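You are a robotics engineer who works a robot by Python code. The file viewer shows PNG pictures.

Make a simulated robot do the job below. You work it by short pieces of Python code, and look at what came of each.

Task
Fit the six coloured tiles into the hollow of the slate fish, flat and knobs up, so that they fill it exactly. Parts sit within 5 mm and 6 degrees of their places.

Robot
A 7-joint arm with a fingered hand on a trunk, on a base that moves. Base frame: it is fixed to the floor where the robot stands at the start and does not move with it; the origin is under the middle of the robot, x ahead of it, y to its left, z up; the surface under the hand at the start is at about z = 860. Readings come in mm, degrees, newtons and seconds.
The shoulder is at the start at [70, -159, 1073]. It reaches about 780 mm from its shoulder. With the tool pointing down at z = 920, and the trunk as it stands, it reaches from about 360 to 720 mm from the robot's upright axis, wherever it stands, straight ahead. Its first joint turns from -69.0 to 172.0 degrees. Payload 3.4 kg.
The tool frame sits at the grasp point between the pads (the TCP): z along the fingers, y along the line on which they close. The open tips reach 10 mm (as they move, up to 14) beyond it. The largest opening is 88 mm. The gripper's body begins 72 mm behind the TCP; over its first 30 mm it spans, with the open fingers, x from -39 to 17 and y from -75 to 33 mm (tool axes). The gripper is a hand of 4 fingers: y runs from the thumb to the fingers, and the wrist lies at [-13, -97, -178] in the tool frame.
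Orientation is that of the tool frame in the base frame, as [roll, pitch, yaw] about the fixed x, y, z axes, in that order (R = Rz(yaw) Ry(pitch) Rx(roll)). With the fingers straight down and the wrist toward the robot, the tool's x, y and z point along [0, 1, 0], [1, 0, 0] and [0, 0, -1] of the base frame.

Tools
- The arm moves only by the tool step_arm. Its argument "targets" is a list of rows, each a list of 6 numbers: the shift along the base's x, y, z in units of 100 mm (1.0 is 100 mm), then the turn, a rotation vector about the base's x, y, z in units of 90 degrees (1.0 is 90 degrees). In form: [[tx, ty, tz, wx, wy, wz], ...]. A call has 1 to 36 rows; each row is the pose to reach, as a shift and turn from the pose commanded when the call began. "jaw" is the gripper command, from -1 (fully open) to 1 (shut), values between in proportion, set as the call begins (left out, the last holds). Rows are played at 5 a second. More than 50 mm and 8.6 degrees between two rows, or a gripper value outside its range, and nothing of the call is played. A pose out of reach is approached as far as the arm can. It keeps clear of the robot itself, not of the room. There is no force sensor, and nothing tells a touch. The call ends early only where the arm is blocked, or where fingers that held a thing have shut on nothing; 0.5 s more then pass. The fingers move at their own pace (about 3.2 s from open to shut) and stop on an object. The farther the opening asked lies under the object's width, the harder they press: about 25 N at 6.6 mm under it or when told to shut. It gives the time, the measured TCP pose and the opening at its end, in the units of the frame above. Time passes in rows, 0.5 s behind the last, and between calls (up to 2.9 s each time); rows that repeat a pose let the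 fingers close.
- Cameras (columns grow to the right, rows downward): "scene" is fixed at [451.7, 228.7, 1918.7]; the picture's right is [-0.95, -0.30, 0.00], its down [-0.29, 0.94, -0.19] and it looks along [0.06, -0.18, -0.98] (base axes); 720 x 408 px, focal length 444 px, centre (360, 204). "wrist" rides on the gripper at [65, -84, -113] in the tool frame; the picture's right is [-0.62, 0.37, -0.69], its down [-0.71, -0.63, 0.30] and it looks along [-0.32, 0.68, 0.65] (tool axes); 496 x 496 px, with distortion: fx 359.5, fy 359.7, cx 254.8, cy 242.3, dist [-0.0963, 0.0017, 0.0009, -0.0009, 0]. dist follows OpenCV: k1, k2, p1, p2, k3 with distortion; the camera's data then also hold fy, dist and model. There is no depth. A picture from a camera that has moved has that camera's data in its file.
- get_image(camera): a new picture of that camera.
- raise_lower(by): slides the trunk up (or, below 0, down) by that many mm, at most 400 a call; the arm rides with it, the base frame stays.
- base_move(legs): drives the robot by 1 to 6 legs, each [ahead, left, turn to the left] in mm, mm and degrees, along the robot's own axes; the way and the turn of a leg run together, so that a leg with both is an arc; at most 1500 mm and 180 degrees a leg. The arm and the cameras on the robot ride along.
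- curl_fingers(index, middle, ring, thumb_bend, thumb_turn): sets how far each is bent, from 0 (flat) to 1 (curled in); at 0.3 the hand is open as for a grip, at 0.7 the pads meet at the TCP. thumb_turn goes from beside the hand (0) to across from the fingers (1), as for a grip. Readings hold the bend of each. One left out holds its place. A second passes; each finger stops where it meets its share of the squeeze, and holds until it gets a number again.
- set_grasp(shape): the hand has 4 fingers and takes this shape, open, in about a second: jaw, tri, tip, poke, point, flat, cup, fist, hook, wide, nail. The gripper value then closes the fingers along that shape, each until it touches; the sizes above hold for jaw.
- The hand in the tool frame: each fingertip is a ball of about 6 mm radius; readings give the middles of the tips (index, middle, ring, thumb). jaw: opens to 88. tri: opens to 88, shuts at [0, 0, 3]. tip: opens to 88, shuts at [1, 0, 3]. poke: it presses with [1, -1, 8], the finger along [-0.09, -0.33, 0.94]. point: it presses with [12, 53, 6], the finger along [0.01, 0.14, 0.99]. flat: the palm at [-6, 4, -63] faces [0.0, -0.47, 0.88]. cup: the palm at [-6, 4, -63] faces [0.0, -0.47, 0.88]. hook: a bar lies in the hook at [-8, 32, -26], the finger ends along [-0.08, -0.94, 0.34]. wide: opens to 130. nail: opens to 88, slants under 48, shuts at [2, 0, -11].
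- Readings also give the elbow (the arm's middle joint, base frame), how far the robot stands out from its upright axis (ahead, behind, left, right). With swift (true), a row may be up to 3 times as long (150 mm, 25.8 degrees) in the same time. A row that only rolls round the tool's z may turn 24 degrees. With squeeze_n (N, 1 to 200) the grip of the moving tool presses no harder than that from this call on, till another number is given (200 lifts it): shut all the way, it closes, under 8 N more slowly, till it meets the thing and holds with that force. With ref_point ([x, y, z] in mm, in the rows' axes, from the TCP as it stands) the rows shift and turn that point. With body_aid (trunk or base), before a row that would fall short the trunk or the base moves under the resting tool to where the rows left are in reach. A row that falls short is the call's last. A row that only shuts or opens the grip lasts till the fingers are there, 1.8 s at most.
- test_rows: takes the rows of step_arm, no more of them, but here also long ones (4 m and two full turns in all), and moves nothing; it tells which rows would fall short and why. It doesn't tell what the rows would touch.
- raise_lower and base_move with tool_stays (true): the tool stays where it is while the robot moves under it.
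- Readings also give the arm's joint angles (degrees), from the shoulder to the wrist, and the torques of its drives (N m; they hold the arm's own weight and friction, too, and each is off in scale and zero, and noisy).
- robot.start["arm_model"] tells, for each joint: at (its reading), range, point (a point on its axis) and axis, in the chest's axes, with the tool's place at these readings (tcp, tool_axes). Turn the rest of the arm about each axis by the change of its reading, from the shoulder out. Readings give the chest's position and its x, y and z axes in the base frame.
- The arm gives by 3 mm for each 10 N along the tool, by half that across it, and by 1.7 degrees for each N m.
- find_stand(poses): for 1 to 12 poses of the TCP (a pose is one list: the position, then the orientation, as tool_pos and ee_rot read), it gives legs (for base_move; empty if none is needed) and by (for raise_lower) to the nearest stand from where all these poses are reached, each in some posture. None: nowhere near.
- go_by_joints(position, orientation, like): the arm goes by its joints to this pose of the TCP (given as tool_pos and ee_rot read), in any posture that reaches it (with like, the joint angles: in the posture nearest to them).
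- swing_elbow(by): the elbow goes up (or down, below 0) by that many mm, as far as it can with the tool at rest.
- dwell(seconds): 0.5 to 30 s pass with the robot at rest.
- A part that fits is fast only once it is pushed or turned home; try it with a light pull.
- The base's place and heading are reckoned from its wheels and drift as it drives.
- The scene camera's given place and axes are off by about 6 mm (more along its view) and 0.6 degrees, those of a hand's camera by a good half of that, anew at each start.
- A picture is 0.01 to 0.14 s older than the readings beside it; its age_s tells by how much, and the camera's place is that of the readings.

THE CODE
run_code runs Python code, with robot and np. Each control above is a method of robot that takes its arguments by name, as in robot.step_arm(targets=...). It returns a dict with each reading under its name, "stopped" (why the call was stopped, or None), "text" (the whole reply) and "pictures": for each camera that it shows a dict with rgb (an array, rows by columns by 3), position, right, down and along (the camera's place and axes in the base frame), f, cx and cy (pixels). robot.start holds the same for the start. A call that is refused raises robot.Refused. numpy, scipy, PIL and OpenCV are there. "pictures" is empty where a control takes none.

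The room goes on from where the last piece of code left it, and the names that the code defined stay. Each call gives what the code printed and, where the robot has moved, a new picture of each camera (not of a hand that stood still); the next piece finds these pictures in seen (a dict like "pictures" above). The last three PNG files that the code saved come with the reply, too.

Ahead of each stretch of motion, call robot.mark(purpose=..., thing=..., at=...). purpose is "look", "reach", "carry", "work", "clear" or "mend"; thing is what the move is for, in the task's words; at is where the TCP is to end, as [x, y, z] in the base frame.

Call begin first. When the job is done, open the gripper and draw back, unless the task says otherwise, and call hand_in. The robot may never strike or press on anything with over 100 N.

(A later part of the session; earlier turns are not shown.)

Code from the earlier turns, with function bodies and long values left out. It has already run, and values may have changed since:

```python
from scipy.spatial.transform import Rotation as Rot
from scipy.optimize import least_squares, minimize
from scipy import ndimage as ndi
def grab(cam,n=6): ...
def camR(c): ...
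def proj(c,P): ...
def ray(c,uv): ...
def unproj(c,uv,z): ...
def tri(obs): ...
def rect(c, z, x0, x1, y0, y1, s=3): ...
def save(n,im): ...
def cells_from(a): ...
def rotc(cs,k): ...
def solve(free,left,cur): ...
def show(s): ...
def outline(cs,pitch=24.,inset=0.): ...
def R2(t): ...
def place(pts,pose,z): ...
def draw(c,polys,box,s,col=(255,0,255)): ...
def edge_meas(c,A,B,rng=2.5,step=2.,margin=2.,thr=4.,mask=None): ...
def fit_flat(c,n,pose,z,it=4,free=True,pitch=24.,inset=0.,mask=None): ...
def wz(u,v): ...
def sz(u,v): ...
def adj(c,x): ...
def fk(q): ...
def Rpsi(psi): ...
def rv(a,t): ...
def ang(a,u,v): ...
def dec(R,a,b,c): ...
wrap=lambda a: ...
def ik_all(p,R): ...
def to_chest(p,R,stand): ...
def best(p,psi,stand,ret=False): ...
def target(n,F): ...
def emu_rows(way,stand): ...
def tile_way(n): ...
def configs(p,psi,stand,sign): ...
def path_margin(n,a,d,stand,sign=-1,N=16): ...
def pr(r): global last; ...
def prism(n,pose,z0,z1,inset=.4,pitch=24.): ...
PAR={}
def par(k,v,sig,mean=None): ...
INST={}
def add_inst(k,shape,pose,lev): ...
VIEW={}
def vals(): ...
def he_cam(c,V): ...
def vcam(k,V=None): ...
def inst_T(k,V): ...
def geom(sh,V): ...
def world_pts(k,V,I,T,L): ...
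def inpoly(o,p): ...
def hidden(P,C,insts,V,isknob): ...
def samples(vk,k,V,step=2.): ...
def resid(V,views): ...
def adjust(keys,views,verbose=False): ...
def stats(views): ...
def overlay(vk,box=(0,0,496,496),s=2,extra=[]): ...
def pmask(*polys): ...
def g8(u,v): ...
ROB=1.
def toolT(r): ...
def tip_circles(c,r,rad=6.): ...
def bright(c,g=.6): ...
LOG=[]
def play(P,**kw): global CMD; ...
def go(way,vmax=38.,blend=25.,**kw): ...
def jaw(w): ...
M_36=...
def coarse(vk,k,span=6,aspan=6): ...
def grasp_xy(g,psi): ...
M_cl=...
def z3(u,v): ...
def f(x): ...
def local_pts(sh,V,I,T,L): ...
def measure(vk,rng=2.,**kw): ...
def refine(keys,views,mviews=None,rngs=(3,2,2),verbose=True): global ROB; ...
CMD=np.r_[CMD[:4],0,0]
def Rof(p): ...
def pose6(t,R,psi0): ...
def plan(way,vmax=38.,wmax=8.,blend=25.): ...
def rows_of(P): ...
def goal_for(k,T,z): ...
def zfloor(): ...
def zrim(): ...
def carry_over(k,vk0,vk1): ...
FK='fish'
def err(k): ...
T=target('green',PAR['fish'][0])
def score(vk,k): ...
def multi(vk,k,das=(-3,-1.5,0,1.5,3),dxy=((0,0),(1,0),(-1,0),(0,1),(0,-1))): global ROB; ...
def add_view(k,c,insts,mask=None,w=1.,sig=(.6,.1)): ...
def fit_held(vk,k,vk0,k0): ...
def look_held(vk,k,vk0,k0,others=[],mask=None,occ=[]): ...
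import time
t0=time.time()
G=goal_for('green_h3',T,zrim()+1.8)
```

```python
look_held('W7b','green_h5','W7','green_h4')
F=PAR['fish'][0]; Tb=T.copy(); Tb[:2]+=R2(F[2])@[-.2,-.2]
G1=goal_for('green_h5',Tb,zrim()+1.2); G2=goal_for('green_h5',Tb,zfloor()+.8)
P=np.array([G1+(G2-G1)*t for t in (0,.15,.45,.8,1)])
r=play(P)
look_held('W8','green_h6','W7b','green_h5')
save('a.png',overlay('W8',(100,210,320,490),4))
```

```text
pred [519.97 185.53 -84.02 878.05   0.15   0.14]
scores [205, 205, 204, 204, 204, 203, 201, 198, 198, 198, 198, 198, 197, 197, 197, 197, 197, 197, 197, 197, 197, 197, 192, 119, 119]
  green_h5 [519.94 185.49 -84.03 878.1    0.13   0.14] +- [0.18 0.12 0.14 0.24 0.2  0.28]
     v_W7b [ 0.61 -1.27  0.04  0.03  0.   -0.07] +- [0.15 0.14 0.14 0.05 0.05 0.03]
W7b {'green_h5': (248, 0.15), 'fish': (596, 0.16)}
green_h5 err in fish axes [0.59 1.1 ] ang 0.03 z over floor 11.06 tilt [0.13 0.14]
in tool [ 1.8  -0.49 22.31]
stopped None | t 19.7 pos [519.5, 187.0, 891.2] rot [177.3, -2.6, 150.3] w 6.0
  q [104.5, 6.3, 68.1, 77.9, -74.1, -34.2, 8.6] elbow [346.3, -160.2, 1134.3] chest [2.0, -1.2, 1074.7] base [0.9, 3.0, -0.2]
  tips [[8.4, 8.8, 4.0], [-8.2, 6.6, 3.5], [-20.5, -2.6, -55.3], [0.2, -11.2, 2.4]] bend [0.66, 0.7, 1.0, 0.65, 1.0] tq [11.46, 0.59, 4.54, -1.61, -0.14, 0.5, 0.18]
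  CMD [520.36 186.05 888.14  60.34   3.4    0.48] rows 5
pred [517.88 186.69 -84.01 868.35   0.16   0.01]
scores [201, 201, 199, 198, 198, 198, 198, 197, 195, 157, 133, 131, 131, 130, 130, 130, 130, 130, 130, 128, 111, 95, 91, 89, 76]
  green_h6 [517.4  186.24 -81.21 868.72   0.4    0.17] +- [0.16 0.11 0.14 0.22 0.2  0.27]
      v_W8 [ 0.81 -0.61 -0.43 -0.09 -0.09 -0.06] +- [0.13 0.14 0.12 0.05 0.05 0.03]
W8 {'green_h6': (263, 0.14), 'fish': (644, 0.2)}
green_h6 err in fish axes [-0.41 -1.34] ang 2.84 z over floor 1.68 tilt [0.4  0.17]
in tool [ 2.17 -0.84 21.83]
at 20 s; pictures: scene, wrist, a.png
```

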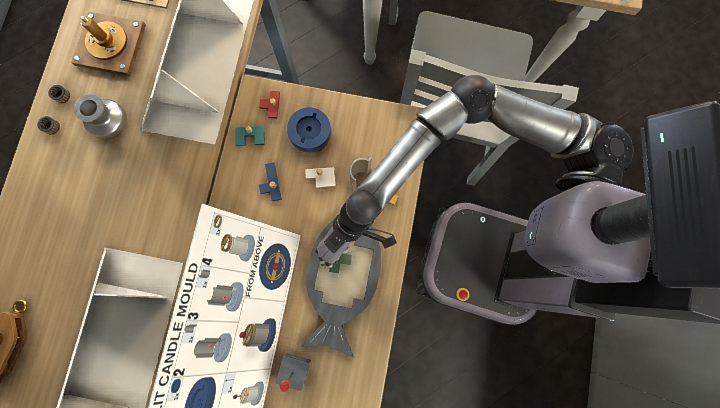

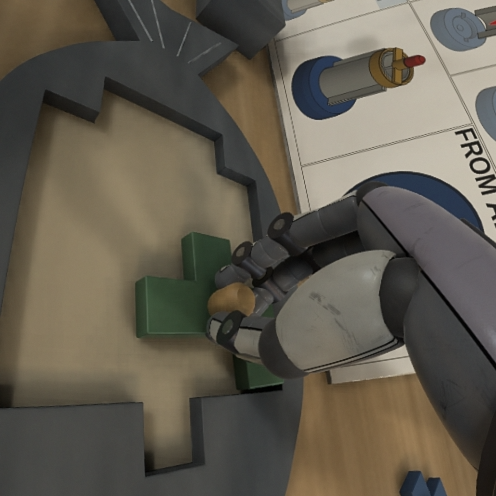

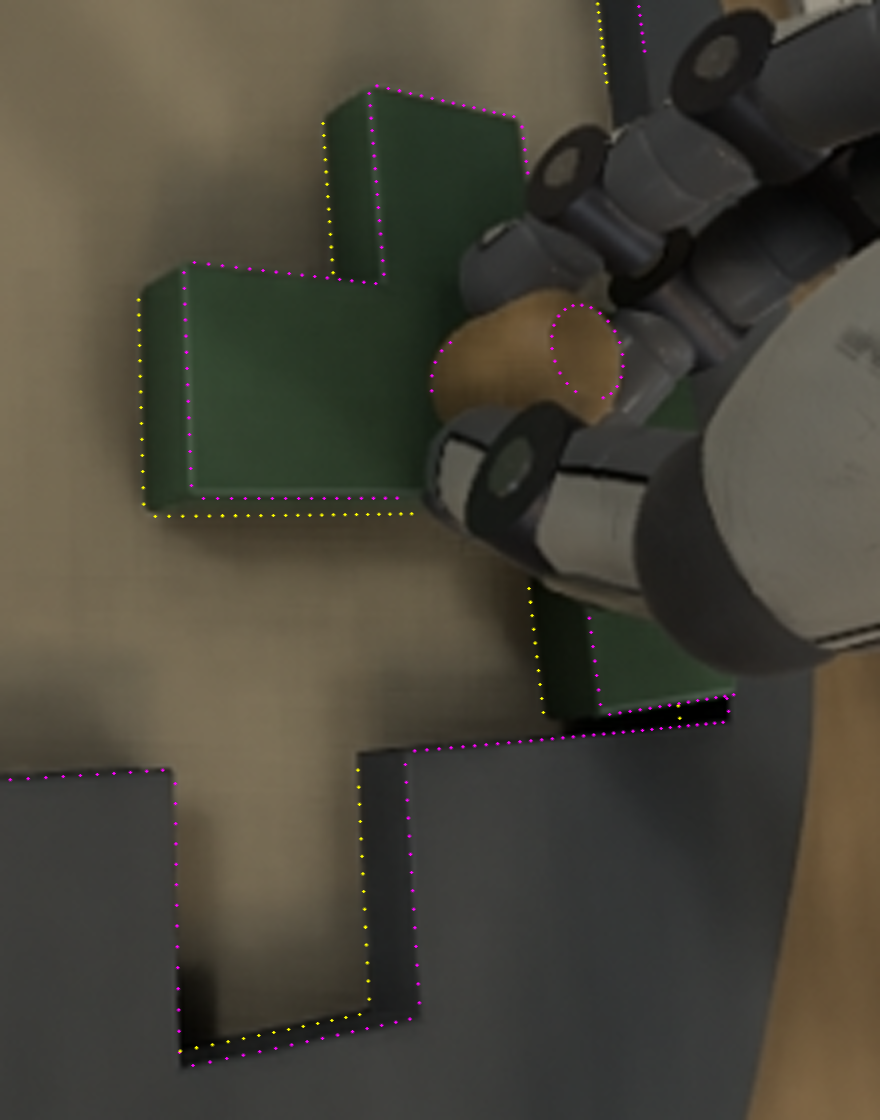

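```python
G=goal_for('green_h6',T,zfloor()-.5); G[:2]=CMD[:2]+(G[:2]-CMD[:2])*.85
r=go([G],vmax=12)
look_held('W9','green_h7','W8','green_h6')
save('a.png',overlay('W9',(100,210,320,490),4))
```

```text
stopped None | t 20.5 pos [519.4, 186.9, 890.8] rot [177.7, -1.9, 147.5] w 6.0
  q [106.6, 5.2, 65.6, 78.7, -76.0, -33.1, 14.7] elbow [341.9, -159.3, 1144.2] chest [0.0, -0.7, 1075.0] base [0.9, 3.0, -0.2]
  tips [[7.1, 8.5, 4.3], [-8.2, 6.6, 3.5], [-20.5, -2.6, -55.3], [-0.1, -10.5, 1.3]] bend [0.66, 0.7, 1.0, 0.65, 1.0] tq [10.46, 1.06, 2.85, -1.96, -0.33, -0.02, 0.15]
  CMD [521.47 185.81 885.96  57.5    3.02   0.17] rows 2
pred [517.53 186.03 -84.03 868.23  -0.28  -0.08]
scores [212, 212, 212, 212, 212, 212, 212, 211, 211, 211, 211, 209, 209, 209, 203, 188, 182, 130, 130, 123, 109, 96, 91, 88, 78]
  green_h7 [518.03 186.28 -82.37 868.08  -0.26   0.1 ] +- [0.16 0.09 0.12 0.2  0.2  0.25]
      v_W9 [-0.28  0.31 -0.31 -0.06 -0.07  0.01] +- [0.14 0.18 0.12 0.05 0.05 0.04]
W9 {'green_h7': (259, 0.14), 'fish': (631, 0.2)}
green_h7 err in fish axes [-0.39 -0.72] ang 1.68 z over floor 1.04 tilt [-0.26  0.1 ]
in tool [ 1.34 -0.86 22.02]
at 21 s; pictures: scene, wrist, a.png
```

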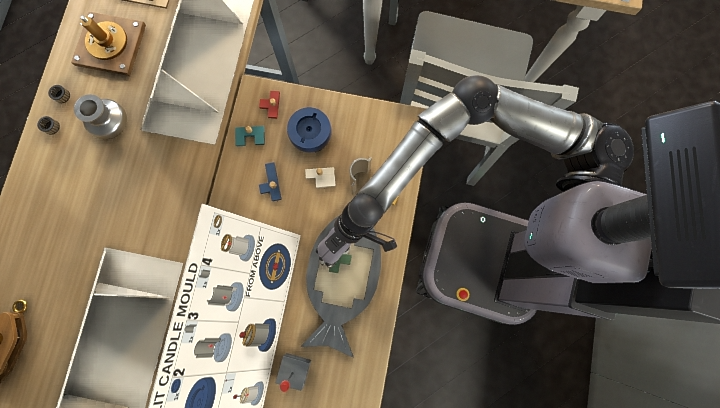

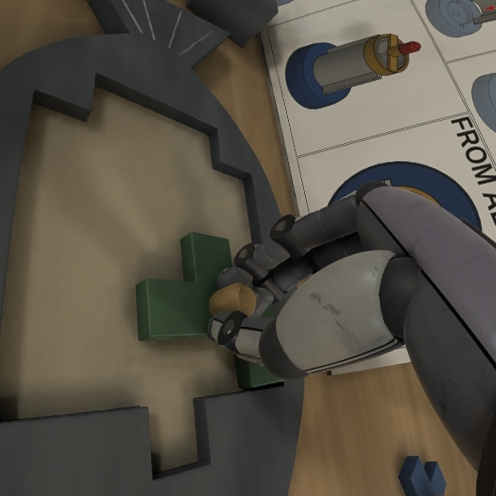

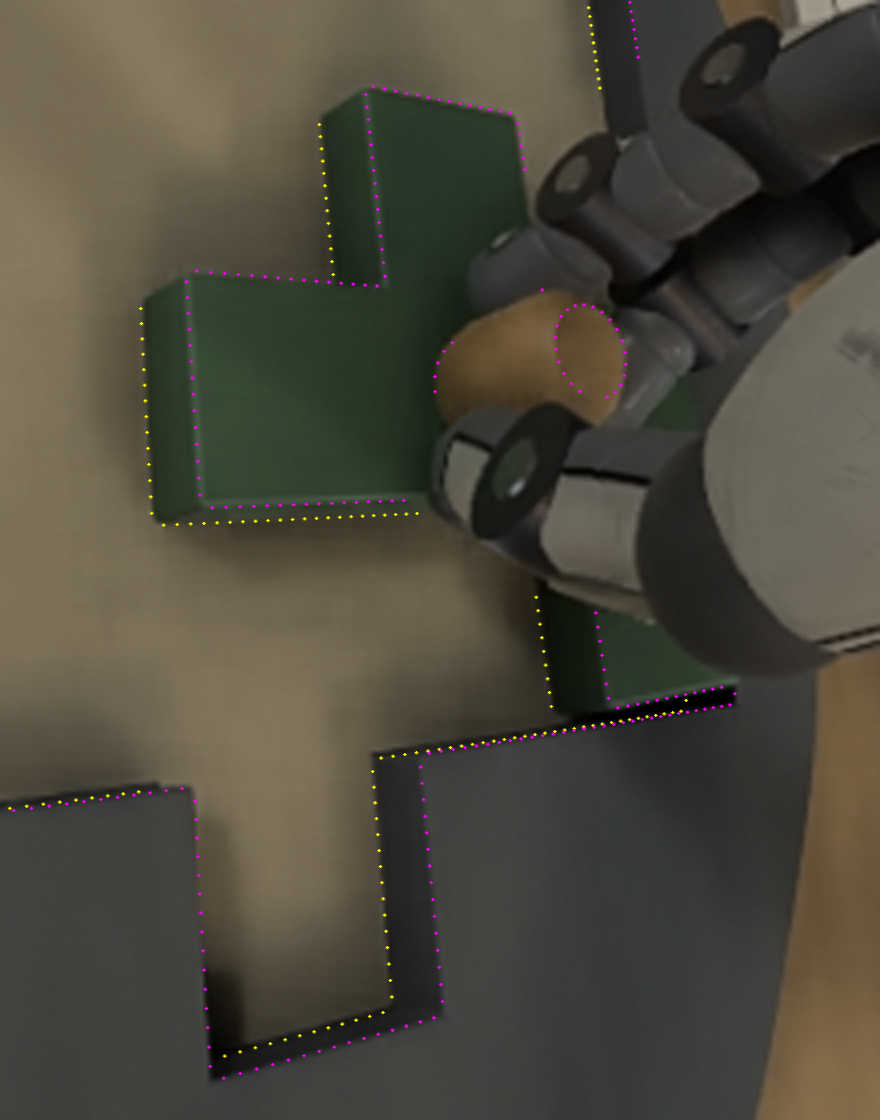

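```python
par('intr',np.zeros(7),[1.5,.5,1.5,1.5,.006,.0006,.0006])
def he_cam(c,V):
    M=camR(c); h=V['he']; q=adj(c,np.r_[M.T@h[:3],M.T@h[3:]]); i=V['intr']
    q['f']=c['f']+i[0]; q['fy']=c['fy']+i[0]+i[1]; q['cx']=c['cx']+i[2]; q['cy']=c['cy']+i[3]; q['dist']=c['dist']+[i[4],0,i[5],i[6],0]; return q
def adjust(keys,views,verbose=False):
    views=list(views); sz_=[len(PAR[k][0]) for k in keys]; ix=np.cumsum([0]+sz_); V0=vals()
    x=np.concatenate([PAR[k][0] for k in keys]); mu=np.concatenate([PAR[k][1] for k in keys]); sg=np.concatenate([PAR[k][2] for k in keys])
    def mk(x):
        V=dict(V0)
        for k,a,b in zip(keys,ix,ix[1:]): V[k]=x[a:b]
        return V
    def raw(V,vk):
        c=vcam(vk,V); return np.concatenate([((proj(c,world_pts(k,V,I,T,L))-U)*N).sum(1)/.3 for k,(I,T,L,U,N,wt) in VIEW[vk]['M'].items() if len(I)])
    views=[vk for vk in views if sum(len(m[0]) for m in VIEW[vk]['M'].values())]
    for outer in range(2):
        Js=[];Es=[];Ws=[]
        for vk in views:
            v=VIEW[vk]; e0=raw(mk(x),vk); J=np.zeros((len(e0),len(x)))
            for k,a,b in zip(keys,ix,ix[1:]):
                if (k.startswith('v_') and k!='v_'+vk) or (k in INST and k not in v['M']): continue
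                for j in range(a,b):
                    h=min(sg[j],1)*1e-3; y=x.copy(); y[j]+=h; J[:,j]=(raw(mk(y),vk)-e0)/h
            Js.append(J);Es.append(e0);Ws.append(np.concatenate([m[5] for m in v['M'].values() if len(m[0])])*v['w']*.4)
        J=np.concatenate(Js);E=np.concatenate(Es);Wt=np.concatenate(Ws); dx=np.zeros(len(x))
        for it in range(12):
            e=E+J@dx; w=Wt**2/(1+e*e/(2*ROB**2)); H=(J*w[:,None]).T@J+np.diag(1/sg**2); dx=-np.linalg.solve(H,J.T@(w*E)+(x-mu)/sg**2)
        x=x+dx
    sd=np.sqrt(np.diag(np.linalg.inv(H)))
    for k,a,b in zip(keys,ix,ix[1:]):
        PAR[k][0]=x[a:b]
        if verbose and (len(keys)<12 or not k.startswith('v_')): print('%10s'%k,x[a:b]*([1,1,1,1,1e3,1e3,1e3] if k=='intr' else 1),'+-',sd[a:b])
for vk,k in (('W6b','green_h3'),('W7b','green_h5')): VIEW.pop(vk); PAR.pop('v_'+vk); PAR.pop(k)
for k in INST:
    if k in PAR and INST[k][1]=='free': PAR[k][2][3]=20
par('pitch',24,.01)
t0=time.time(); refine(list(PAR),list(VIEW),rngs=(2,2,2)); stats(VIEW); print(time.time()-t0)
for k in ('green_h4','green_h6','green_h7'): err(k)
```

```text
he [ 0.64  1.12 -1.21 -0.12 -0.3  -0.  ] +- [0.7  0.59 0.97 0.16 0.15 0.13]
        sc [-3.25  3.56  8.57  0.48  0.4  -0.04] +- [5.02 5.15 3.92 0.28 0.27 0.23]
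        zt [858.86] +- [1.16]
     pitch [24.] +- [0.01]
      tile [9.64 0.54] +- [0.29 0.03]
       hol [ 8.62 16.8   0.42] +- [0.6  0.6  0.03]
      knob [ 6.5  18.1   4.97] +- [0.11 0.13 0.07]
      blue [717.26  66.17 -60.27] +- [0.89 1.25 0.44]
     white [620.37   1.11 -68.37] +- [0.78 0.95 0.31]
     green [ 511.3  -142.58 -154.98] +- [0.88 0.77 0.27]
    yellow [ 451.43  -18.36 -100.29] +- [0.97 0.83 1.04]
       red [ 787.96 -134.39  -76.26] +- [1.14 1.44 0.54]
      teal [ 821.74  -49.01 -158.85] +- [1.1  1.54 0.67]
      fish [492.07 207.79 -84.06] +- [0.61 0.7  0.18]
    green2 [ 559.57 -155.3  -156.65] +- [0.94 0.86 0.27]
    green3 [ 561.65 -156.41 -156.62] +- [0.98 0.9  0.29]
   green_h [517.64 186.2  -84.41 890.72  -2.27  -1.4 ] +- [0.64 0.78 0.24 1.1  0.22 0.29]
       bev [0.48 0.25] +- [0.05 0.28]
  green_h2 [518.23 184.59 -81.39 878.87  -1.16   0.6 ] +- [0.63 0.77 0.23 1.09 0.21 0.29]
  green_h4 [519.57 185.94 -83.95 878.4    0.28   0.11] +- [0.64 0.78 0.24 1.1  0.22 0.29]
  green_h6 [517.19 186.73 -81.37 868.86   0.37  -0.12] +- [0.62 0.76 0.22 1.07 0.2  0.28]
  green_h7 [517.66 186.66 -82.27 868.41  -0.1    0.07] +- [0.62 0.76 0.21 1.07 0.2  0.27]
      intr [ 0.62  0.3  -2.86  0.27  2.42 -0.17  0.16] +- [0.68 0.39 0.91 0.86 0.   0.   0.  ]
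S {'blue': (70, 0.11), 'white': (59, 0.24), 'green': (55, 0.16), 'yellow': (82, 0.13), 'red': (46, 0.14), 'teal': (59, 0.2), 'fish': (172, 0.3)}
W0 {'fish': (175, 0.08), 'blue': (39, 0.14), 'white': (51, 0.11), 'green': (63, 0.14), 'yellow': (19, 0.05)}
W1 {'green': (190, 0.28), 'blue': (95, 0.06), 'white': (56, 0.08), 'red': (100, 0.13), 'teal': (113, 0.13)}
W2 {'green2': (256, 0.15), 'red': (80, 0.14)}
W3 {'green3': (241, 0.19)}
W5 {'fish': (555, 0.14), 'green_h': (246, 0.13)}
W6 {'green_h2': (246, 0.14), 'fish': (567, 0.15)}
W7 {'green_h4': (244, 0.13), 'fish': (598, 0.16)}
W8 {'green_h6': (264, 0.14), 'fish': (644, 0.13)}
W9 {'green_h7': (260, 0.13), 'fish': (650, 0.13)}
3.938246011734009
green_h4 err in fish axes [0.58 1.1 ] ang 0.11 z over floor 10.92 tilt [0.28 0.11]
green_h6 err in fish axes [-0.45 -1.2 ] ang 2.69 z over floor 1.38 tilt [ 0.37 -0.12]
green_h7 err in fish axes [-0.33 -0.73] ang 1.8 z over floor 0.92 tilt [-0.1   0.07]
at 21 s; pictures: none, as the robot has not moved
```

```python
CT=np.mean([(l[3]-l[1])@Rot.from_euler('xyz',l[2],degrees=True).as_matrix() for l in LOG],0); CR=np.mean([l[4]@Rot.from_euler('xyz',l[2],degrees=True).as_matrix() for l in LOG],0); u,s,vt=np.linalg.svd(CR); CR=u@vt
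print(CT,[np.round((l[3]-l[1])@Rot.from_euler('xyz',l[2],degrees=True).as_matrix()-CT,1) for l in LOG])
def tcp_seen(vk,corr=True):
    c=adj(VIEW[vk]['c'],PAR['v_'+vk][0]*corr); R=camR(c).T@CR; return c['position']-R@CT,R
for vk,l in zip(['W2','W3',None,'W5','W6','W7','W8','W9'],LOG):
    if vk: t,R=tcp_seen(vk); print(vk,'seen-cmd',t-l[0][:3],np.degrees(Rot.from_matrix(R@Rof(np.r_[l[0],0,0][:6]).T).as_rotvec()),'camread-cmd',tcp_seen(vk,False)[0]-l[0][:3],'read-cmd',l[1]-l[0][:3],VIEW[vk]['c']['position']-l[3])
```

```text
numpy/_core/fromnumeric.py:3860: RuntimeWarning: Mean of empty slice.
  return _methods._mean(a, axis=axis, dtype=dtype,
numpy/_core/_methods.py:144: RuntimeWarning: invalid value encountered in scalar divide
  ret = ret.dtype.type(ret / rcount)
Traceback (most recent call last):
  File "code34", line 2, in <module>
    CT=np.mean([(l[3]-l[1])@Rot.from_euler('xyz',l[2],degrees=True).as_matrix() for l in LOG],0); CR=np.mean([l[4]@Rot.from_euler('xyz',l[2],degrees=True).as_matrix() for l in LOG],0); u,s,vt=np.linalg.svd(CR); CR=u@vt
                                                                                                                                                                                                ~~~~~~~~~~~~~^^^^
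numpy.linalg.LinAlgError: 0-dimensional array given. Array must be at least two-dimensional
at 21 s; pictures: none, as the robot has not moved
```

```python
RD={'W0':([413,197,1190,0,0,0],[413.3,197.2,1190.3],[180,-.1,90]),'W1':([510,-137,1020,-10,0,0],[510.8,-137.1,1018.9],[179.8,0,79.9]),
'W2':([512.95,-144.36,908,-10,0,0],[513.2,-144.6,907.9],[179.9,-.1,79.9]),'W3':([558.78,-156.76,881,-10,0,0],[558.3,-156.1,881.4],[-179.9,-.1,79.9]),
'W5':([520.81,185.04,912,62.66,0,0],[519.1,186,911.8],[179.7,-.1,152.4]),'W6':([521.95,184.19,899.65,62.99,2.27,1.45],[520.4,183.4,899.3],[178.7,-2.5,153]),
'W7':([521.78,185.35,898.4,60.36,3.54,.63],[521.2,185,898.4],[177.3,-2.6,150.3]),'W8':([520.36,186.05,888.14,60.34,3.4,.48],[519.5,187,891.2],[177.3,-2.6,150.3]),
'W9':([521.47,185.81,885.96,57.5,3.02,.17],[519.4,186.9,890.8],[177.7,-1.9,147.5])}
E=lambda e:Rot.from_euler('xyz',e,degrees=True).as_matrix()
CT=np.mean([(VIEW[k]['c']['position']-l[1])@E(l[2]) for k,l in RD.items()],0); u,s,vt=np.linalg.svd(np.mean([camR(VIEW[k]['c'])@E(l[2]) for k,l in RD.items()],0)); CR=u@vt; print(CT)
def tcp_seen(vk,corr=True):
    c=adj(VIEW[vk]['c'],PAR['v_'+vk][0]*corr); R=camR(c).T@CR; return c['position']-R@CT,R
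for vk,l in RD.items():
    l=[np.array(a,float) for a in l]; t,R=tcp_seen(vk); print(vk,'seen-cmd',t-l[0][:3],np.degrees(Rot.from_matrix(R@Rof(l[0]).T).as_rotvec()),'camread-cmd',tcp_seen(vk,False)[0]-l[0][:3],'read-cmd',l[1]-l[0][:3])
print(last['pictures'].keys())
```

```text
[  65.26  -85.03 -111.73]
W0 seen-cmd [-0.39  0.37  1.57] [ 0.15  0.03 -0.04] camread-cmd [-0.2   0.46  1.36] read-cmd [0.3 0.2 0.3]
W1 seen-cmd [ 0.28 -0.65 -0.58] [ 0.15 -0.18  0.05] camread-cmd [ 0.25 -1.07 -1.06] read-cmd [ 0.8 -0.1 -1.1]
W2 seen-cmd [ 0.46  0.13 -0.1 ] [ 0.09 -0.14 -0.01] camread-cmd [0.42 0.18 0.03] read-cmd [ 0.25 -0.24 -0.1 ]
W3 seen-cmd [ 0.32  0.2  -0.23] [ 0.03 -0.05  0.01] camread-cmd [0.36 0.14 0.14] read-cmd [-0.48  0.66  0.4 ]
W5 seen-cmd [-1.62  1.14 -0.28] [ 0.26  0.04 -0.22] camread-cmd [-1.5   0.68 -0.45] read-cmd [-1.71  0.96 -0.2 ]
W6 seen-cmd [-1.77  0.2   0.3 ] [-0.16  0.16 -0.21] camread-cmd [-0.77  0.47  0.44] read-cmd [-1.55 -0.79 -0.35]
W7 seen-cmd [-0.47 -0.22  1.09] [ 0.1   0.28 -0.15] camread-cmd [-1.07  0.55  0.99] read-cmd [-0.58 -0.35  0.  ]
W8 seen-cmd [-1.17  0.22  1.66] [ 0.25  0.3  -0.13] camread-cmd [-2.16  0.67  1.93] read-cmd [-0.86  0.95  3.06]
W9 seen-cmd [-2.26  0.46  3.36] [-0.04  0.2  -0.1 ] camread-cmd [-2.05 -0.19  3.5 ] read-cmd [-2.07  1.09  4.84]
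dict_keys([])
at 21 s; pictures: none, as the robot has not moved
```

```python
par('tile',[10,.52],[.03,.1]); par('bev',[.5,.55],[.05,.2])
add_inst('green_h7','green',PAR['green_h7'][0][:3],'floor')
refine(list(PAR),list(VIEW),rngs=(2,2),verbose=False); err('green_h7'); print(PAR['hol'][0],PAR['zt'][0],PAR['bev'][0],PAR['tile'][0],PAR['he'][0])
add_inst('tmp','green',[*PAR['green_h7'][0],zfloor(),0,0],'free')
G=CMD+[0,-.3,2.0,-1.7,0,0]
r=go([G],vmax=12)
look_held('W10','green_h8','W9','tmp'); PAR.pop('tmp')
```

```text
green_h7 err in fish axes [-0.44 -0.35] ang 1.8
[ 9.35 17.5   0.38] [858.46] [0.49 0.61] [10.    0.53] [ 0.73  1.39 -1.49 -0.12 -0.41  0.09]
stopped None | t 21.3 pos [520.6, 186.3, 889.5] rot [177.5, -2.1, 146.1] w 6.0
  q [106.5, 5.3, 65.9, 79.1, -78.3, -33.4, 17.7] elbow [342.8, -159.5, 1141.5] chest [0.3, -0.6, 1074.9] base [0.9, 3.0, -0.2]
  tips [[7.1, 8.5, 4.3], [-8.2, 6.6, 3.5], [-20.5, -2.6, -55.3], [0.2, -11.9, 1.5]] bend [0.66, 0.7, 1.0, 0.65, 1.0] tq [11.03, 1.07, 3.5, -1.43, -0.27, 0.21, 0.17]
  CMD [521.47 185.51 887.96  55.8    3.02   0.17] rows 2
pred [518.95 186.55 -83.81 867.78   0.1    0.09]
scores [217, 216, 216, 216, 216, 216, 216, 216, 216, 215, 215, 214, 214, 214, 214, 214, 214, 214, 214, 196, 190, 188, 134, 128, 127]
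  green_h8 [518.83 186.42 -84.34 868.02   0.03  -0.  ] +- [0.16 0.09 0.12 0.2  0.19 0.25]
     v_W10 [ 0.05 -0.18  0.49 -0.07  0.    0.  ] +- [0.14 0.19 0.11 0.05 0.05 0.04]
W10 {'green_h8': (263, 0.13), 'fish': (589, 0.13)}
green_h8 err in fish axes [-0.12  0.48] ang -0.17 z over floor 0.21 tilt [ 0.03 -0.  ]
in tool [ 2.11  0.31 22.76]
at 21 s; pictures: scene, wrist
```

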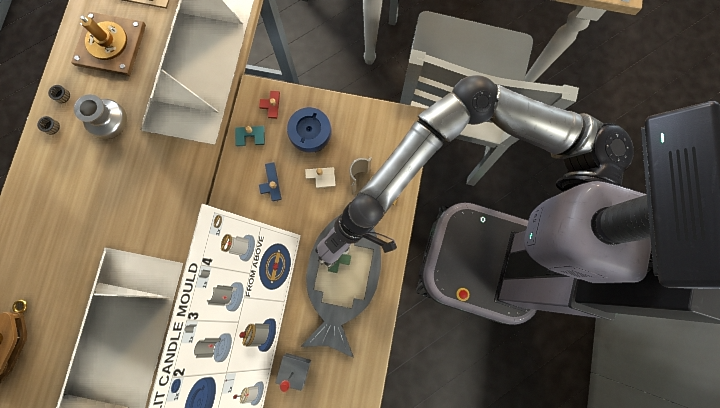

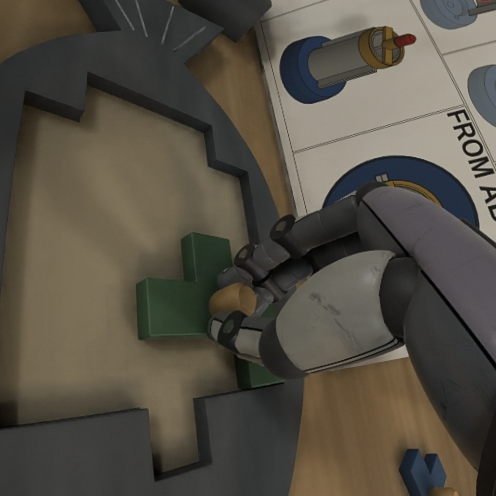

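```python
robot.mark(purpose='clear',thing='green tile',at=[float(CMD[0]),float(CMD[1]),930])
r=play(np.array([CMD]),jaw=jaw(28))
M_28=pmask([(183,350),(196,322),(232,322),(262,322),(262,300),(245,296),(238,282),(218,280),(220,252),(246,224),(286,198),(370,175),(496,200),(496,496),(440,445),(400,370),(310,390),(280,398),(230,392),(186,366)])
def look_placed(vk,k,shape,p0,others=[],mask=None):
    W=grab('wrist',5); add_inst(k,shape,p0[:3],'floor'); add_view(vk,W,[FK]+others,M_28 if mask is None else mask); VIEW[vk]['occ']=[k]
    refine(['v_'+vk],[vk],rngs=(4,3,2),verbose=False); VIEW[vk]['insts'].append(k); VIEW[vk]['occ']=[]
    multi(vk,k); refine([k,'v_'+vk],[vk],rngs=(2,2)); stats([vk]); err(k)
look_placed('W11','green_p','green',PAR['green_h8'][0])
save('a.png',overlay('W11',(100,210,320,490),4))
```

```text
stopped None | t 23.0 pos [522.3, 185.4, 887.2] rot [177.6, -2.0, 146.0] w 30.8
  q [106.5, 5.3, 65.8, 79.2, -78.5, -33.2, 18.0] elbow [342.8, -159.5, 1141.5] chest [1.0, -0.3, 1073.4] base [0.9, 3.0, -0.2]
  tips [[7.2, 20.3, 4.0], [-6.8, 22.2, 2.9], [-21.0, -4.9, -46.9], [0.5, -21.7, 1.6]] bend [0.57, 0.56, 0.95, 0.55, 1.0] tq [11.23, 1.13, 4.52, -1.49, -0.03, 0.32, 0.16]
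  CMD [521.47 185.51 887.96  55.8    3.02   0.17] rows 1
scores [158, 157, 157, 155, 155, 155, 154, 154, 154, 154, 154, 154, 154, 154, 154, 154, 154, 154, 154, 154, 154, 154, 154, 117, 114]
   green_p [518.85 186.64 -84.1 ] +- [0.08 0.09 0.19]
     v_W11 [-0.42  0.09  0.11  0.04  0.01 -0.01] +- [0.14 0.19 0.11 0.05 0.05 0.04]
W11 {'green_p': (196, 0.15), 'fish': (557, 0.12)}
green_p err in fish axes [-0.34  0.53] ang 0.06
at 23 s; pictures: scene, wrist, a.png
```

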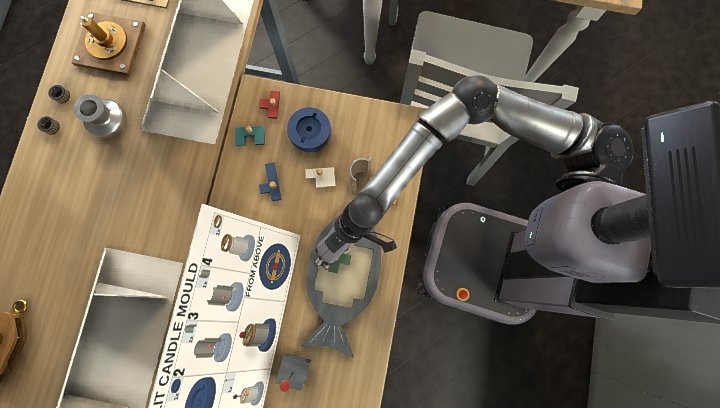

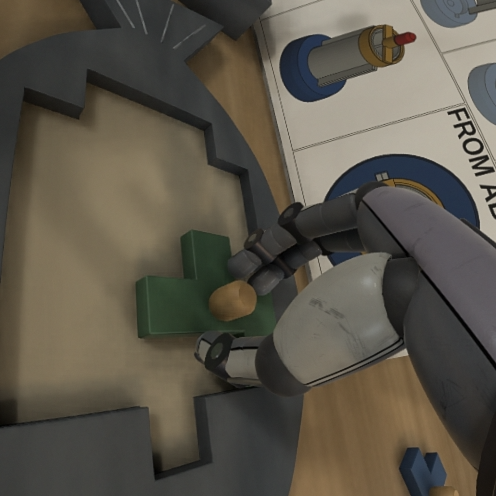

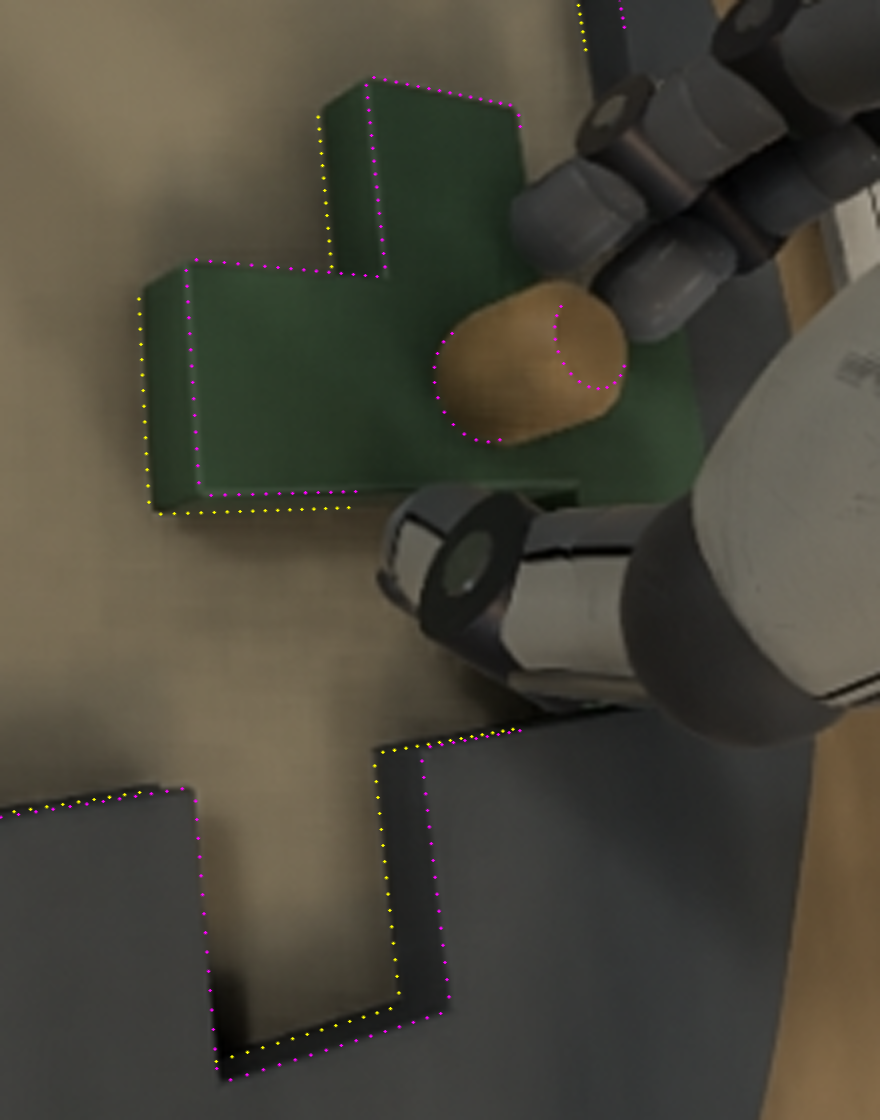

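```python
cS=vcam('S')
print(tri([(vcam('W2'),np.array([73.,71])),(vcam('W1'),np.array([6.,235])),(cS,sz(908,525))]))
arc=unproj(cS,[sz(908,525),sz(890,540),sz(850,532),sz(810,548),sz(785,590),sz(788,630),sz(808,660),sz(797,695)],950); print(arc)
print('base top',tri([(vcam('W1'),np.array([130.,117])),(vcam('W2'),np.array([198.,25])),(cS,sz(492,433))]))
print('sign',tri([(vcam('W0'),np.array([812,288])/2.5),(cS,np.array([202,204.]))]),tri([(vcam('W0'),wz(108,190)),(cS,np.array([300.3,235]))]))
bc=unproj(cS,[sz(533,345),sz(403,345),sz(665,345)],897); print(bc)
th=np.linspace(0,6.28,40)
OBS={'shell':np.array([[a[0],a[1],z] for a in arc for z in np.arange(860,953,6.5)]),
     'base':np.array([[bc[0,0]+rr*np.cos(t),bc[0,1]+rr*np.sin(t),z] for t in th for rr,z in ((54,870),(54,885),(54,898),(35,898))]),
     'sign':np.array([[616+150*s-.105*y,163+16*s+y,865+258*s] for s in np.linspace(0,1,25) for y in np.arange(0,300,12)])}
def clearance(P,tile=False):
    out={}
    for n,X in OBS.items():
        m=1e9
        for p in P:
            Y=(X-p[:3])@Rof(p)
            def box(a,b): return np.linalg.norm(np.maximum(0,np.maximum(np.array(a)-Y,Y-np.array(b))),axis=1).min()
            def cap(a,b,r): a,b=np.array(a,float),np.array(b,float); t=np.clip((Y-a)@(b-a)/((b-a)@(b-a)),0,1); return (np.linalg.norm(Y-a-t[:,None]*(b-a),axis=1)-r).min()
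            d={'tips':box([-16,-40,-20],[16,45,10]),'fing':box([-39,-57,-109],[22,58,-20]),'body':box([-39,-75,-102],[17,33,-72]),'palm':cap([-10,-25,-85],[-13,-97,-178],45),'cam':cap([68,-88,-118],[72,-96,-126],22),'stalk':cap([20,-75,-135],[70,-90,-122],14)}
            if tile: d['tile']=np.hypot(np.maximum(0,np.hypot(Y[:,0],Y[:,1])-62),np.maximum(0,np.abs(Y[:,2]-17)-6)).min()
            k=min(d,key=d.get)
            if d[k]<m: m=d[k]; out[n]=(round(m),k,p[:4].round().tolist())
    return out
g=PAR['yellow'][0]; psi=-80; gxy=grasp_xy(g,psi); T=target('yellow',PAR['fish'][0])
P=plan([[*CMD[:2],925,CMD[3],*CMD[4:]],[505,160,965,35],[452,20,975,psi+8],[*gxy,950,psi],[*gxy,908,psi]],blend=30); print(len(P),clearance(P))
test=list(P[::3])+[P[-1],[*gxy,880,psi,0,0],[*gxy,950,psi,0,0],[450,120,950,-20,0,0],[445,180,950,50,0,0],[*T[:2],930,psi+196,0,0],[*T[:2],888,psi+196,0,0]]
print(robot.test_rows(targets=rows_of(test))['text'])
```

```text
(array([505.79, -49.31, 953.49]), [array([ 0.9, -0.2]), array([-0.7,  0.4]), array([-0.1, -0. ])])
[[505.82 -50.31 950.  ]
 [510.62 -42.63 950.  ]
 [526.06 -41.12 950.  ]
 [538.7  -30.6  950.  ]
 [542.83 -12.08 950.  ]
 [537.08   2.44 950.  ]
 [526.4   11.3  950.  ]
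 [526.32  25.42 950.  ]]
base top (array([682.74, -55.63, 887.27]), [array([-0.2,  0.2]), array([-0.3, -0.4]), array([-0. , -0.2])])
sign (array([ 766.19,  176.1 , 1122.24]), [array([-0.6, -1. ]), array([ 0.4, -0.7])]) (array([615.86, 161.31, 867.1 ]), [array([0.1, 0.2]), array([-0.1,  0.1])])
[[ 676.36  -92.81  897.  ]
 [ 726.69  -77.13  897.  ]
 [ 625.23 -108.74  897.  ]]
22 {'shell': (23, 'tips', [464.0, 53.0, 973.0, -47.0]), 'base': (143, 'fing', [452.0, -18.0, 908.0, -80.0]), 'sign': (48, 'fing', [521.0, 185.0, 897.0, 56.0])}
every row is in reach
fingertips at the last pose, as now bent (base frame): [[429.0, 218.0, 884.0], [441.0, 226.0, 885.0], [466.0, 207.0, 935.0], [453.0, 184.0, 886.0]]
at 23 s; pictures: scene, wrist
```

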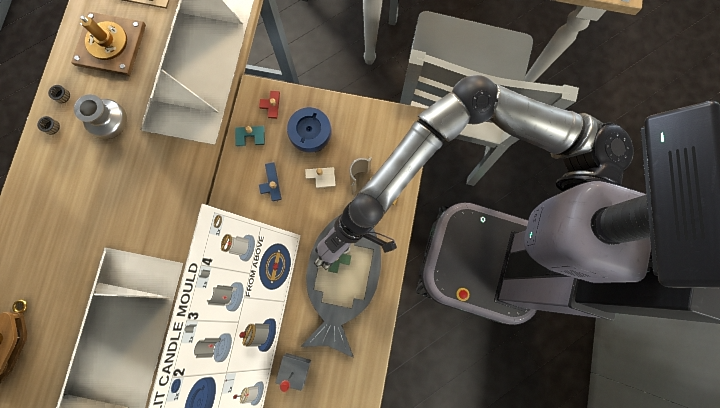

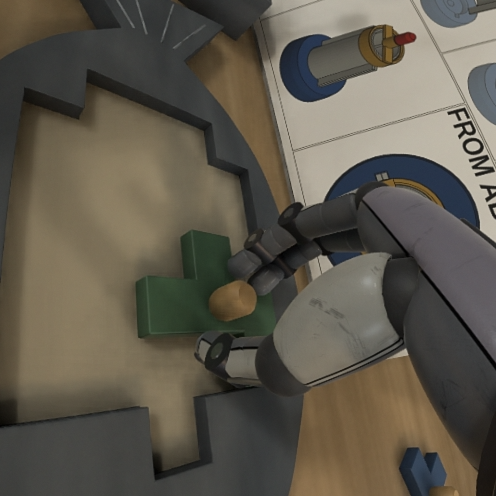

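```python
robot.mark(purpose='reach',thing='yellow tile',at=[float(gxy[0]),float(gxy[1]),880])
r=play(P,jaw=jaw(36))
def look_table(vk,k,shape,p0,others=[],mask=None,span=4):
    W=grab('wrist',4); add_inst(k,shape,p0[:3],'table'); add_view(vk,W,[k]+others,M_36 if mask is None else mask)
    coarse(vk,k,span,3); multi(vk,k,das=(-1,0,1)); refine([k],[vk],rngs=(2,2)); stats([vk]); print('moved',PAR[k][0]-p0[:3])
look_table('W12','yellow2','yellow',PAR['yellow'][0])
save('a.png',overlay('W12',(80,180,330,450),4))
```

```text
stopped None | t 27.9 pos [451.1, -17.6, 908.6] rot [-179.9, 0.3, 10.0] w 34.5
  q [137.0, -6.2, 39.8, 96.5, -55.3, -78.5, 146.6] elbow [274.6, -110.5, 1259.6] chest [1.1, -0.1, 1073.3] base [0.9, 3.0, -0.2]
  tips [[7.5, 24.0, 4.0], [-6.1, 24.2, 2.8], [-20.5, -6.0, -46.4], [0.5, -25.7, 3.3]] bend [0.54, 0.54, 0.95, 0.55, 1.0] tq [9.39, 3.14, 1.72, -3.65, -0.34, -0.26, 0.11]
  CMD [451.56 -17.74 908.   -80.     0.     0.  ] rows 22
scores [160, 151, 151, 151, 151, 151, 151, 151, 151, 150, 150, 150, 150, 150, 150]
   yellow2 [ 450.47  -17.5  -100.36] +- [0.05 0.08 0.11]
W12 {'yellow2': (190, 0.14)}
moved [-0.88  0.79 -0.17]
at 28 s; pictures: scene, wrist, a.png
```

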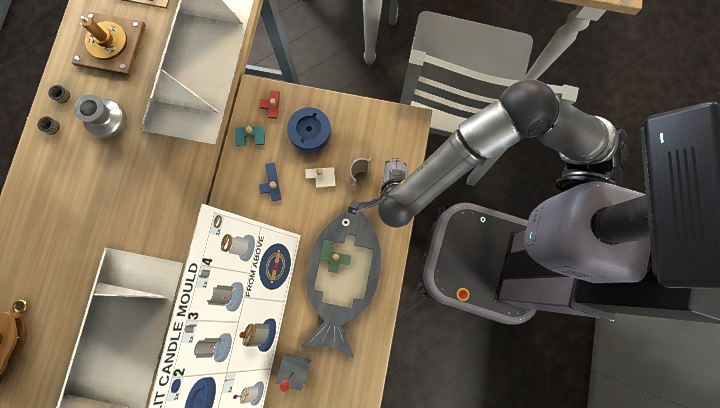

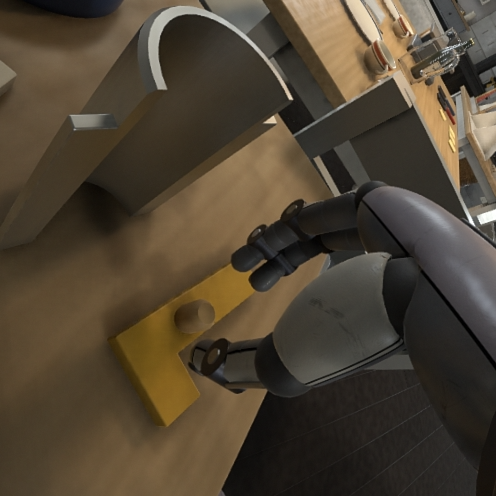

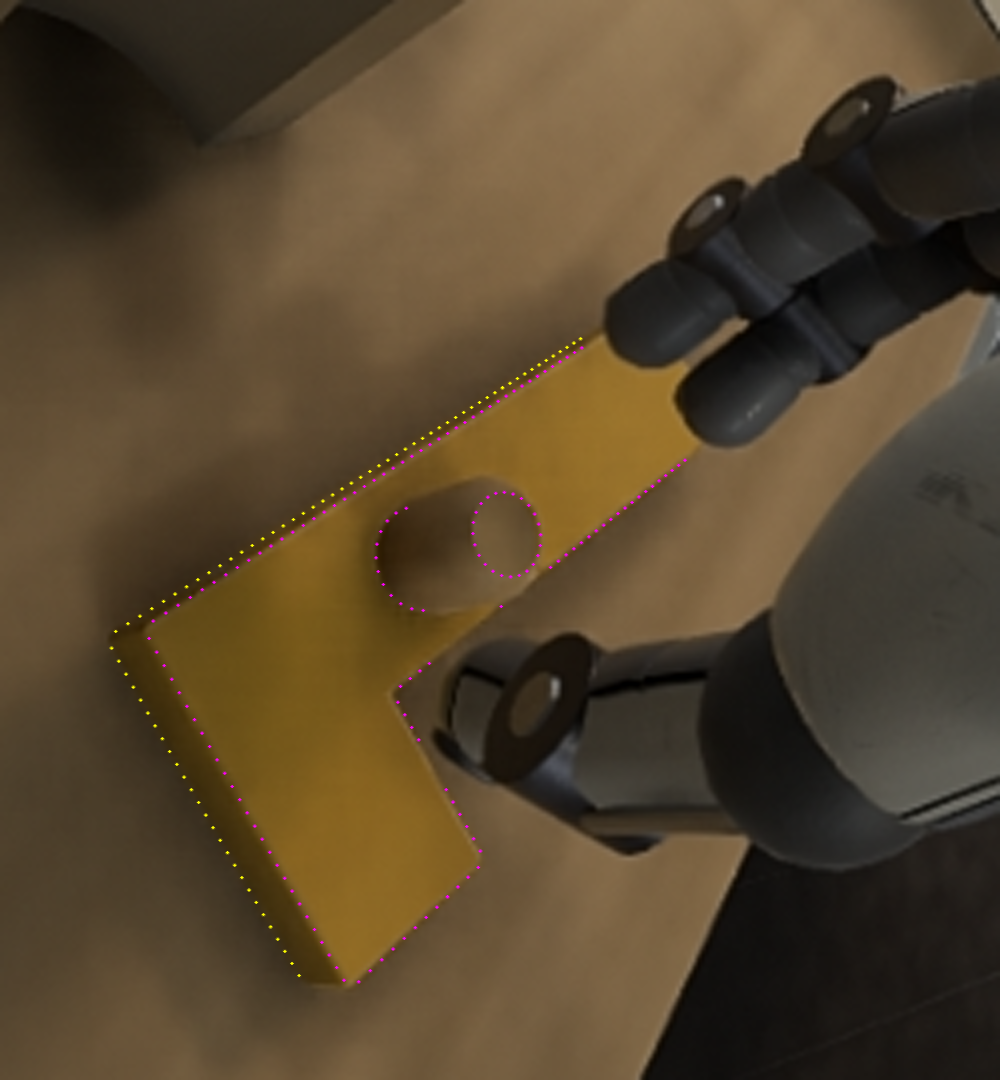

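```python
def grasp_xy(g,psi): return np.array(g[:2])-(Rpsi(psi)@np.array([.4,0,0]))[:2]
g=PAR['yellow2'][0]; gxy=grasp_xy(g,psi)
P=plan([[*gxy,880.5,psi]],vmax=16); print(clearance(P))
r=play(P,jaw=jaw(28))
look_table('W13','yellow3','yellow',PAR['yellow2'][0],mask=M_28,span=2)
if np.abs(PAR['yellow3'][0]-g).max()<2:
    r=play(np.array([CMD]),jaw=jaw(7.5))
save('a.png',overlay('W13',(80,180,330,450),4))
```

```text
{'shell': (26, 'fing', [451.0, -18.0, 905.0, -80.0]), 'base': (142, 'fing', [450.0, -18.0, 888.0, -80.0]), 'sign': (162, 'cam', [450.0, -18.0, 880.0, -80.0])}
stopped None | t 29.2 pos [449.2, -18.2, 881.8] rot [-179.9, 0.3, 10.0] w 27.9
  q [134.5, -8.0, 37.9, 97.1, -56.1, -75.0, 148.9] elbow [285.5, -102.7, 1249.4] chest [1.1, -0.1, 1073.2] base [0.9, 3.0, -0.2]
  tips [[7.3, 19.5, 4.5], [-7.4, 19.6, 2.7], [-20.5, -6.0, -46.4], [0.4, -20.8, 2.0]] bend [0.57, 0.57, 0.95, 0.57, 1.0] tq [9.1, 2.85, 1.4, -2.99, -0.38, -0.14, 0.21]
  CMD [450.08 -17.57 880.5  -80.     0.     0.  ] rows 5
scores [146, 146, 145, 144, 144, 144, 144, 144, 142, 141, 113, 113, 111, 83, 82]
   yellow3 [ 450.96  -17.5  -100.37] +- [0.08 0.08 0.17]
W13 {'yellow3': (236, 0.31)}
moved [ 0.49 -0.01 -0.  ]
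stopped None | t 30.6 pos [449.2, -18.3, 881.9] rot [-179.9, 0.3, 10.0] w 10.5
  q [134.5, -8.0, 37.9, 97.1, -56.1, -75.0, 148.9] elbow [285.5, -102.7, 1249.4] chest [1.1, -0.1, 1073.2] base [0.9, 3.0, -0.2]
  tips [[7.4, 11.9, 3.0], [-7.9, 7.4, 1.4], [-21.4, -4.6, -51.5], [0.6, -9.1, 2.4]] bend [0.65, 0.7, 0.99, 0.66, 1.0] tq [9.42, 3.24, 1.62, -3.13, -0.32, -0.21, 0.16]
  CMD [450.08 -17.57 880.5  -80.     0.     0.  ] rows 1
at 31 s; pictures: scene, wrist, a.png
```

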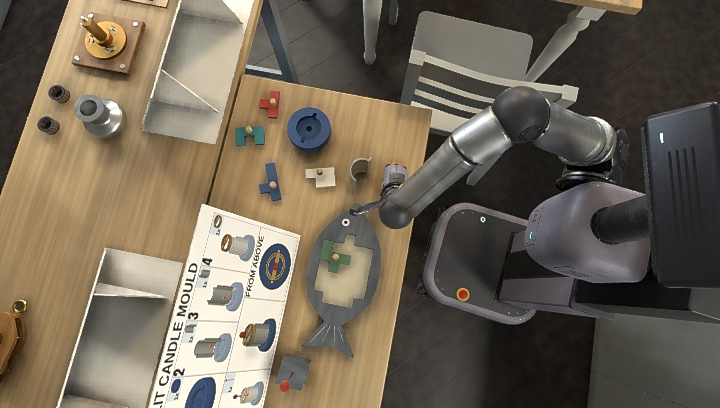

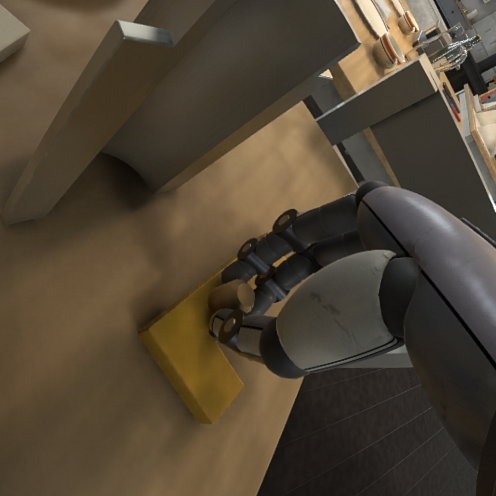

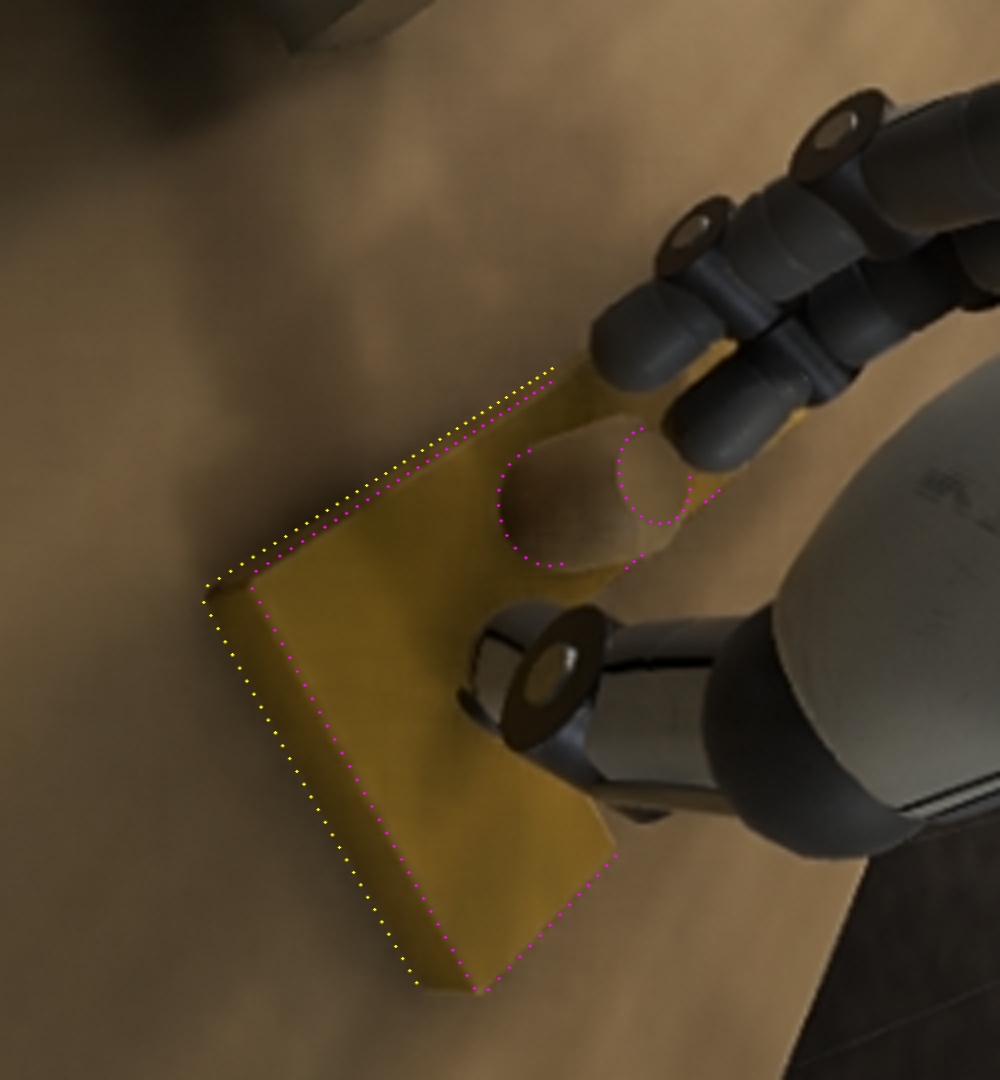

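```python
def look_grip(vk,k,k0):
    W=grab('wrist',4); add_inst(k,INST[k0][0],[*PAR[k0][0],PAR['zt'][0][0],0,0],'free'); PAR[k][2][3]=1.; add_view(vk,W,[k],M_cl)
    coarse(vk,k,2.25,6); multi(vk,k); refine([k],[vk],rngs=(2,2)); stats([vk])
def tile_clear(P,k):
    R,t=inst_T(k,vals()); o=geom(INST[k][0],vals())[0]; e=np.concatenate([a+(b-a)*np.linspace(0,1,8)[:,None] for a,b in zip(o,np.roll(o,-1,0))])
    Y=(np.c_[e,np.zeros(len(e))]@R.T+t-CMD[:3])@Rof(CMD)
    return {n:round(min(np.linalg.norm((Y@Rof(p).T+p[:3])[:,None]-X[None],axis=2).min() for p in P)) for n,X in OBS.items()}
look_grip('W14','yellow_g','yellow3')
T=target('yellow',PAR['fish'][0]); G=goal_for('yellow_g',T,zrim()+8)
if G[3]<0: G[3]+=360
print(G)
P=plan([[*CMD[:2],925,psi],[444,70,950,psi+25],[440,190,950,G[3]-15],[*G[:2],935,*G[3:]],G],blend=25); print(len(P),clearance(P),tile_clear(P,'yellow_g'))
print(robot.test_rows(targets=rows_of(P))['text'])
save('a.png',overlay('W14',(80,180,330,450),4))
```

```text
scores [202, 201, 200, 200, 200, 200, 200, 200, 200, 197, 195, 193, 189, 188, 179, 178, 178, 177, 174, 167, 158, 140, 138, 131, 100]
  yellow_g [450.74 -19.8  -95.34 858.73   0.45   1.17] +- [0.13 0.16 0.2  0.31 0.5  0.31]
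W14 {'yellow_g': (251, 0.18)}
[445.84 200.66 905.7  111.18   0.22   1.24]
29 {'shell': (21, 'fing', [449.0, 1.0, 930.0, -75.0]), 'base': (142, 'fing', [450.0, -18.0, 889.0, -80.0]), 'sign': (127, 'fing', [446.0, 201.0, 906.0, 111.0])} {'shell': 40, 'base': 164, 'sign': 130}
every row is in reach
fingertips at the last pose, as now bent (base frame): [[435.0, 209.0, 903.0], [451.0, 210.0, 904.0], [469.0, 202.0, 956.0], [449.0, 192.0, 903.0]]
at 31 s; pictures: scene, wrist, a.png
```

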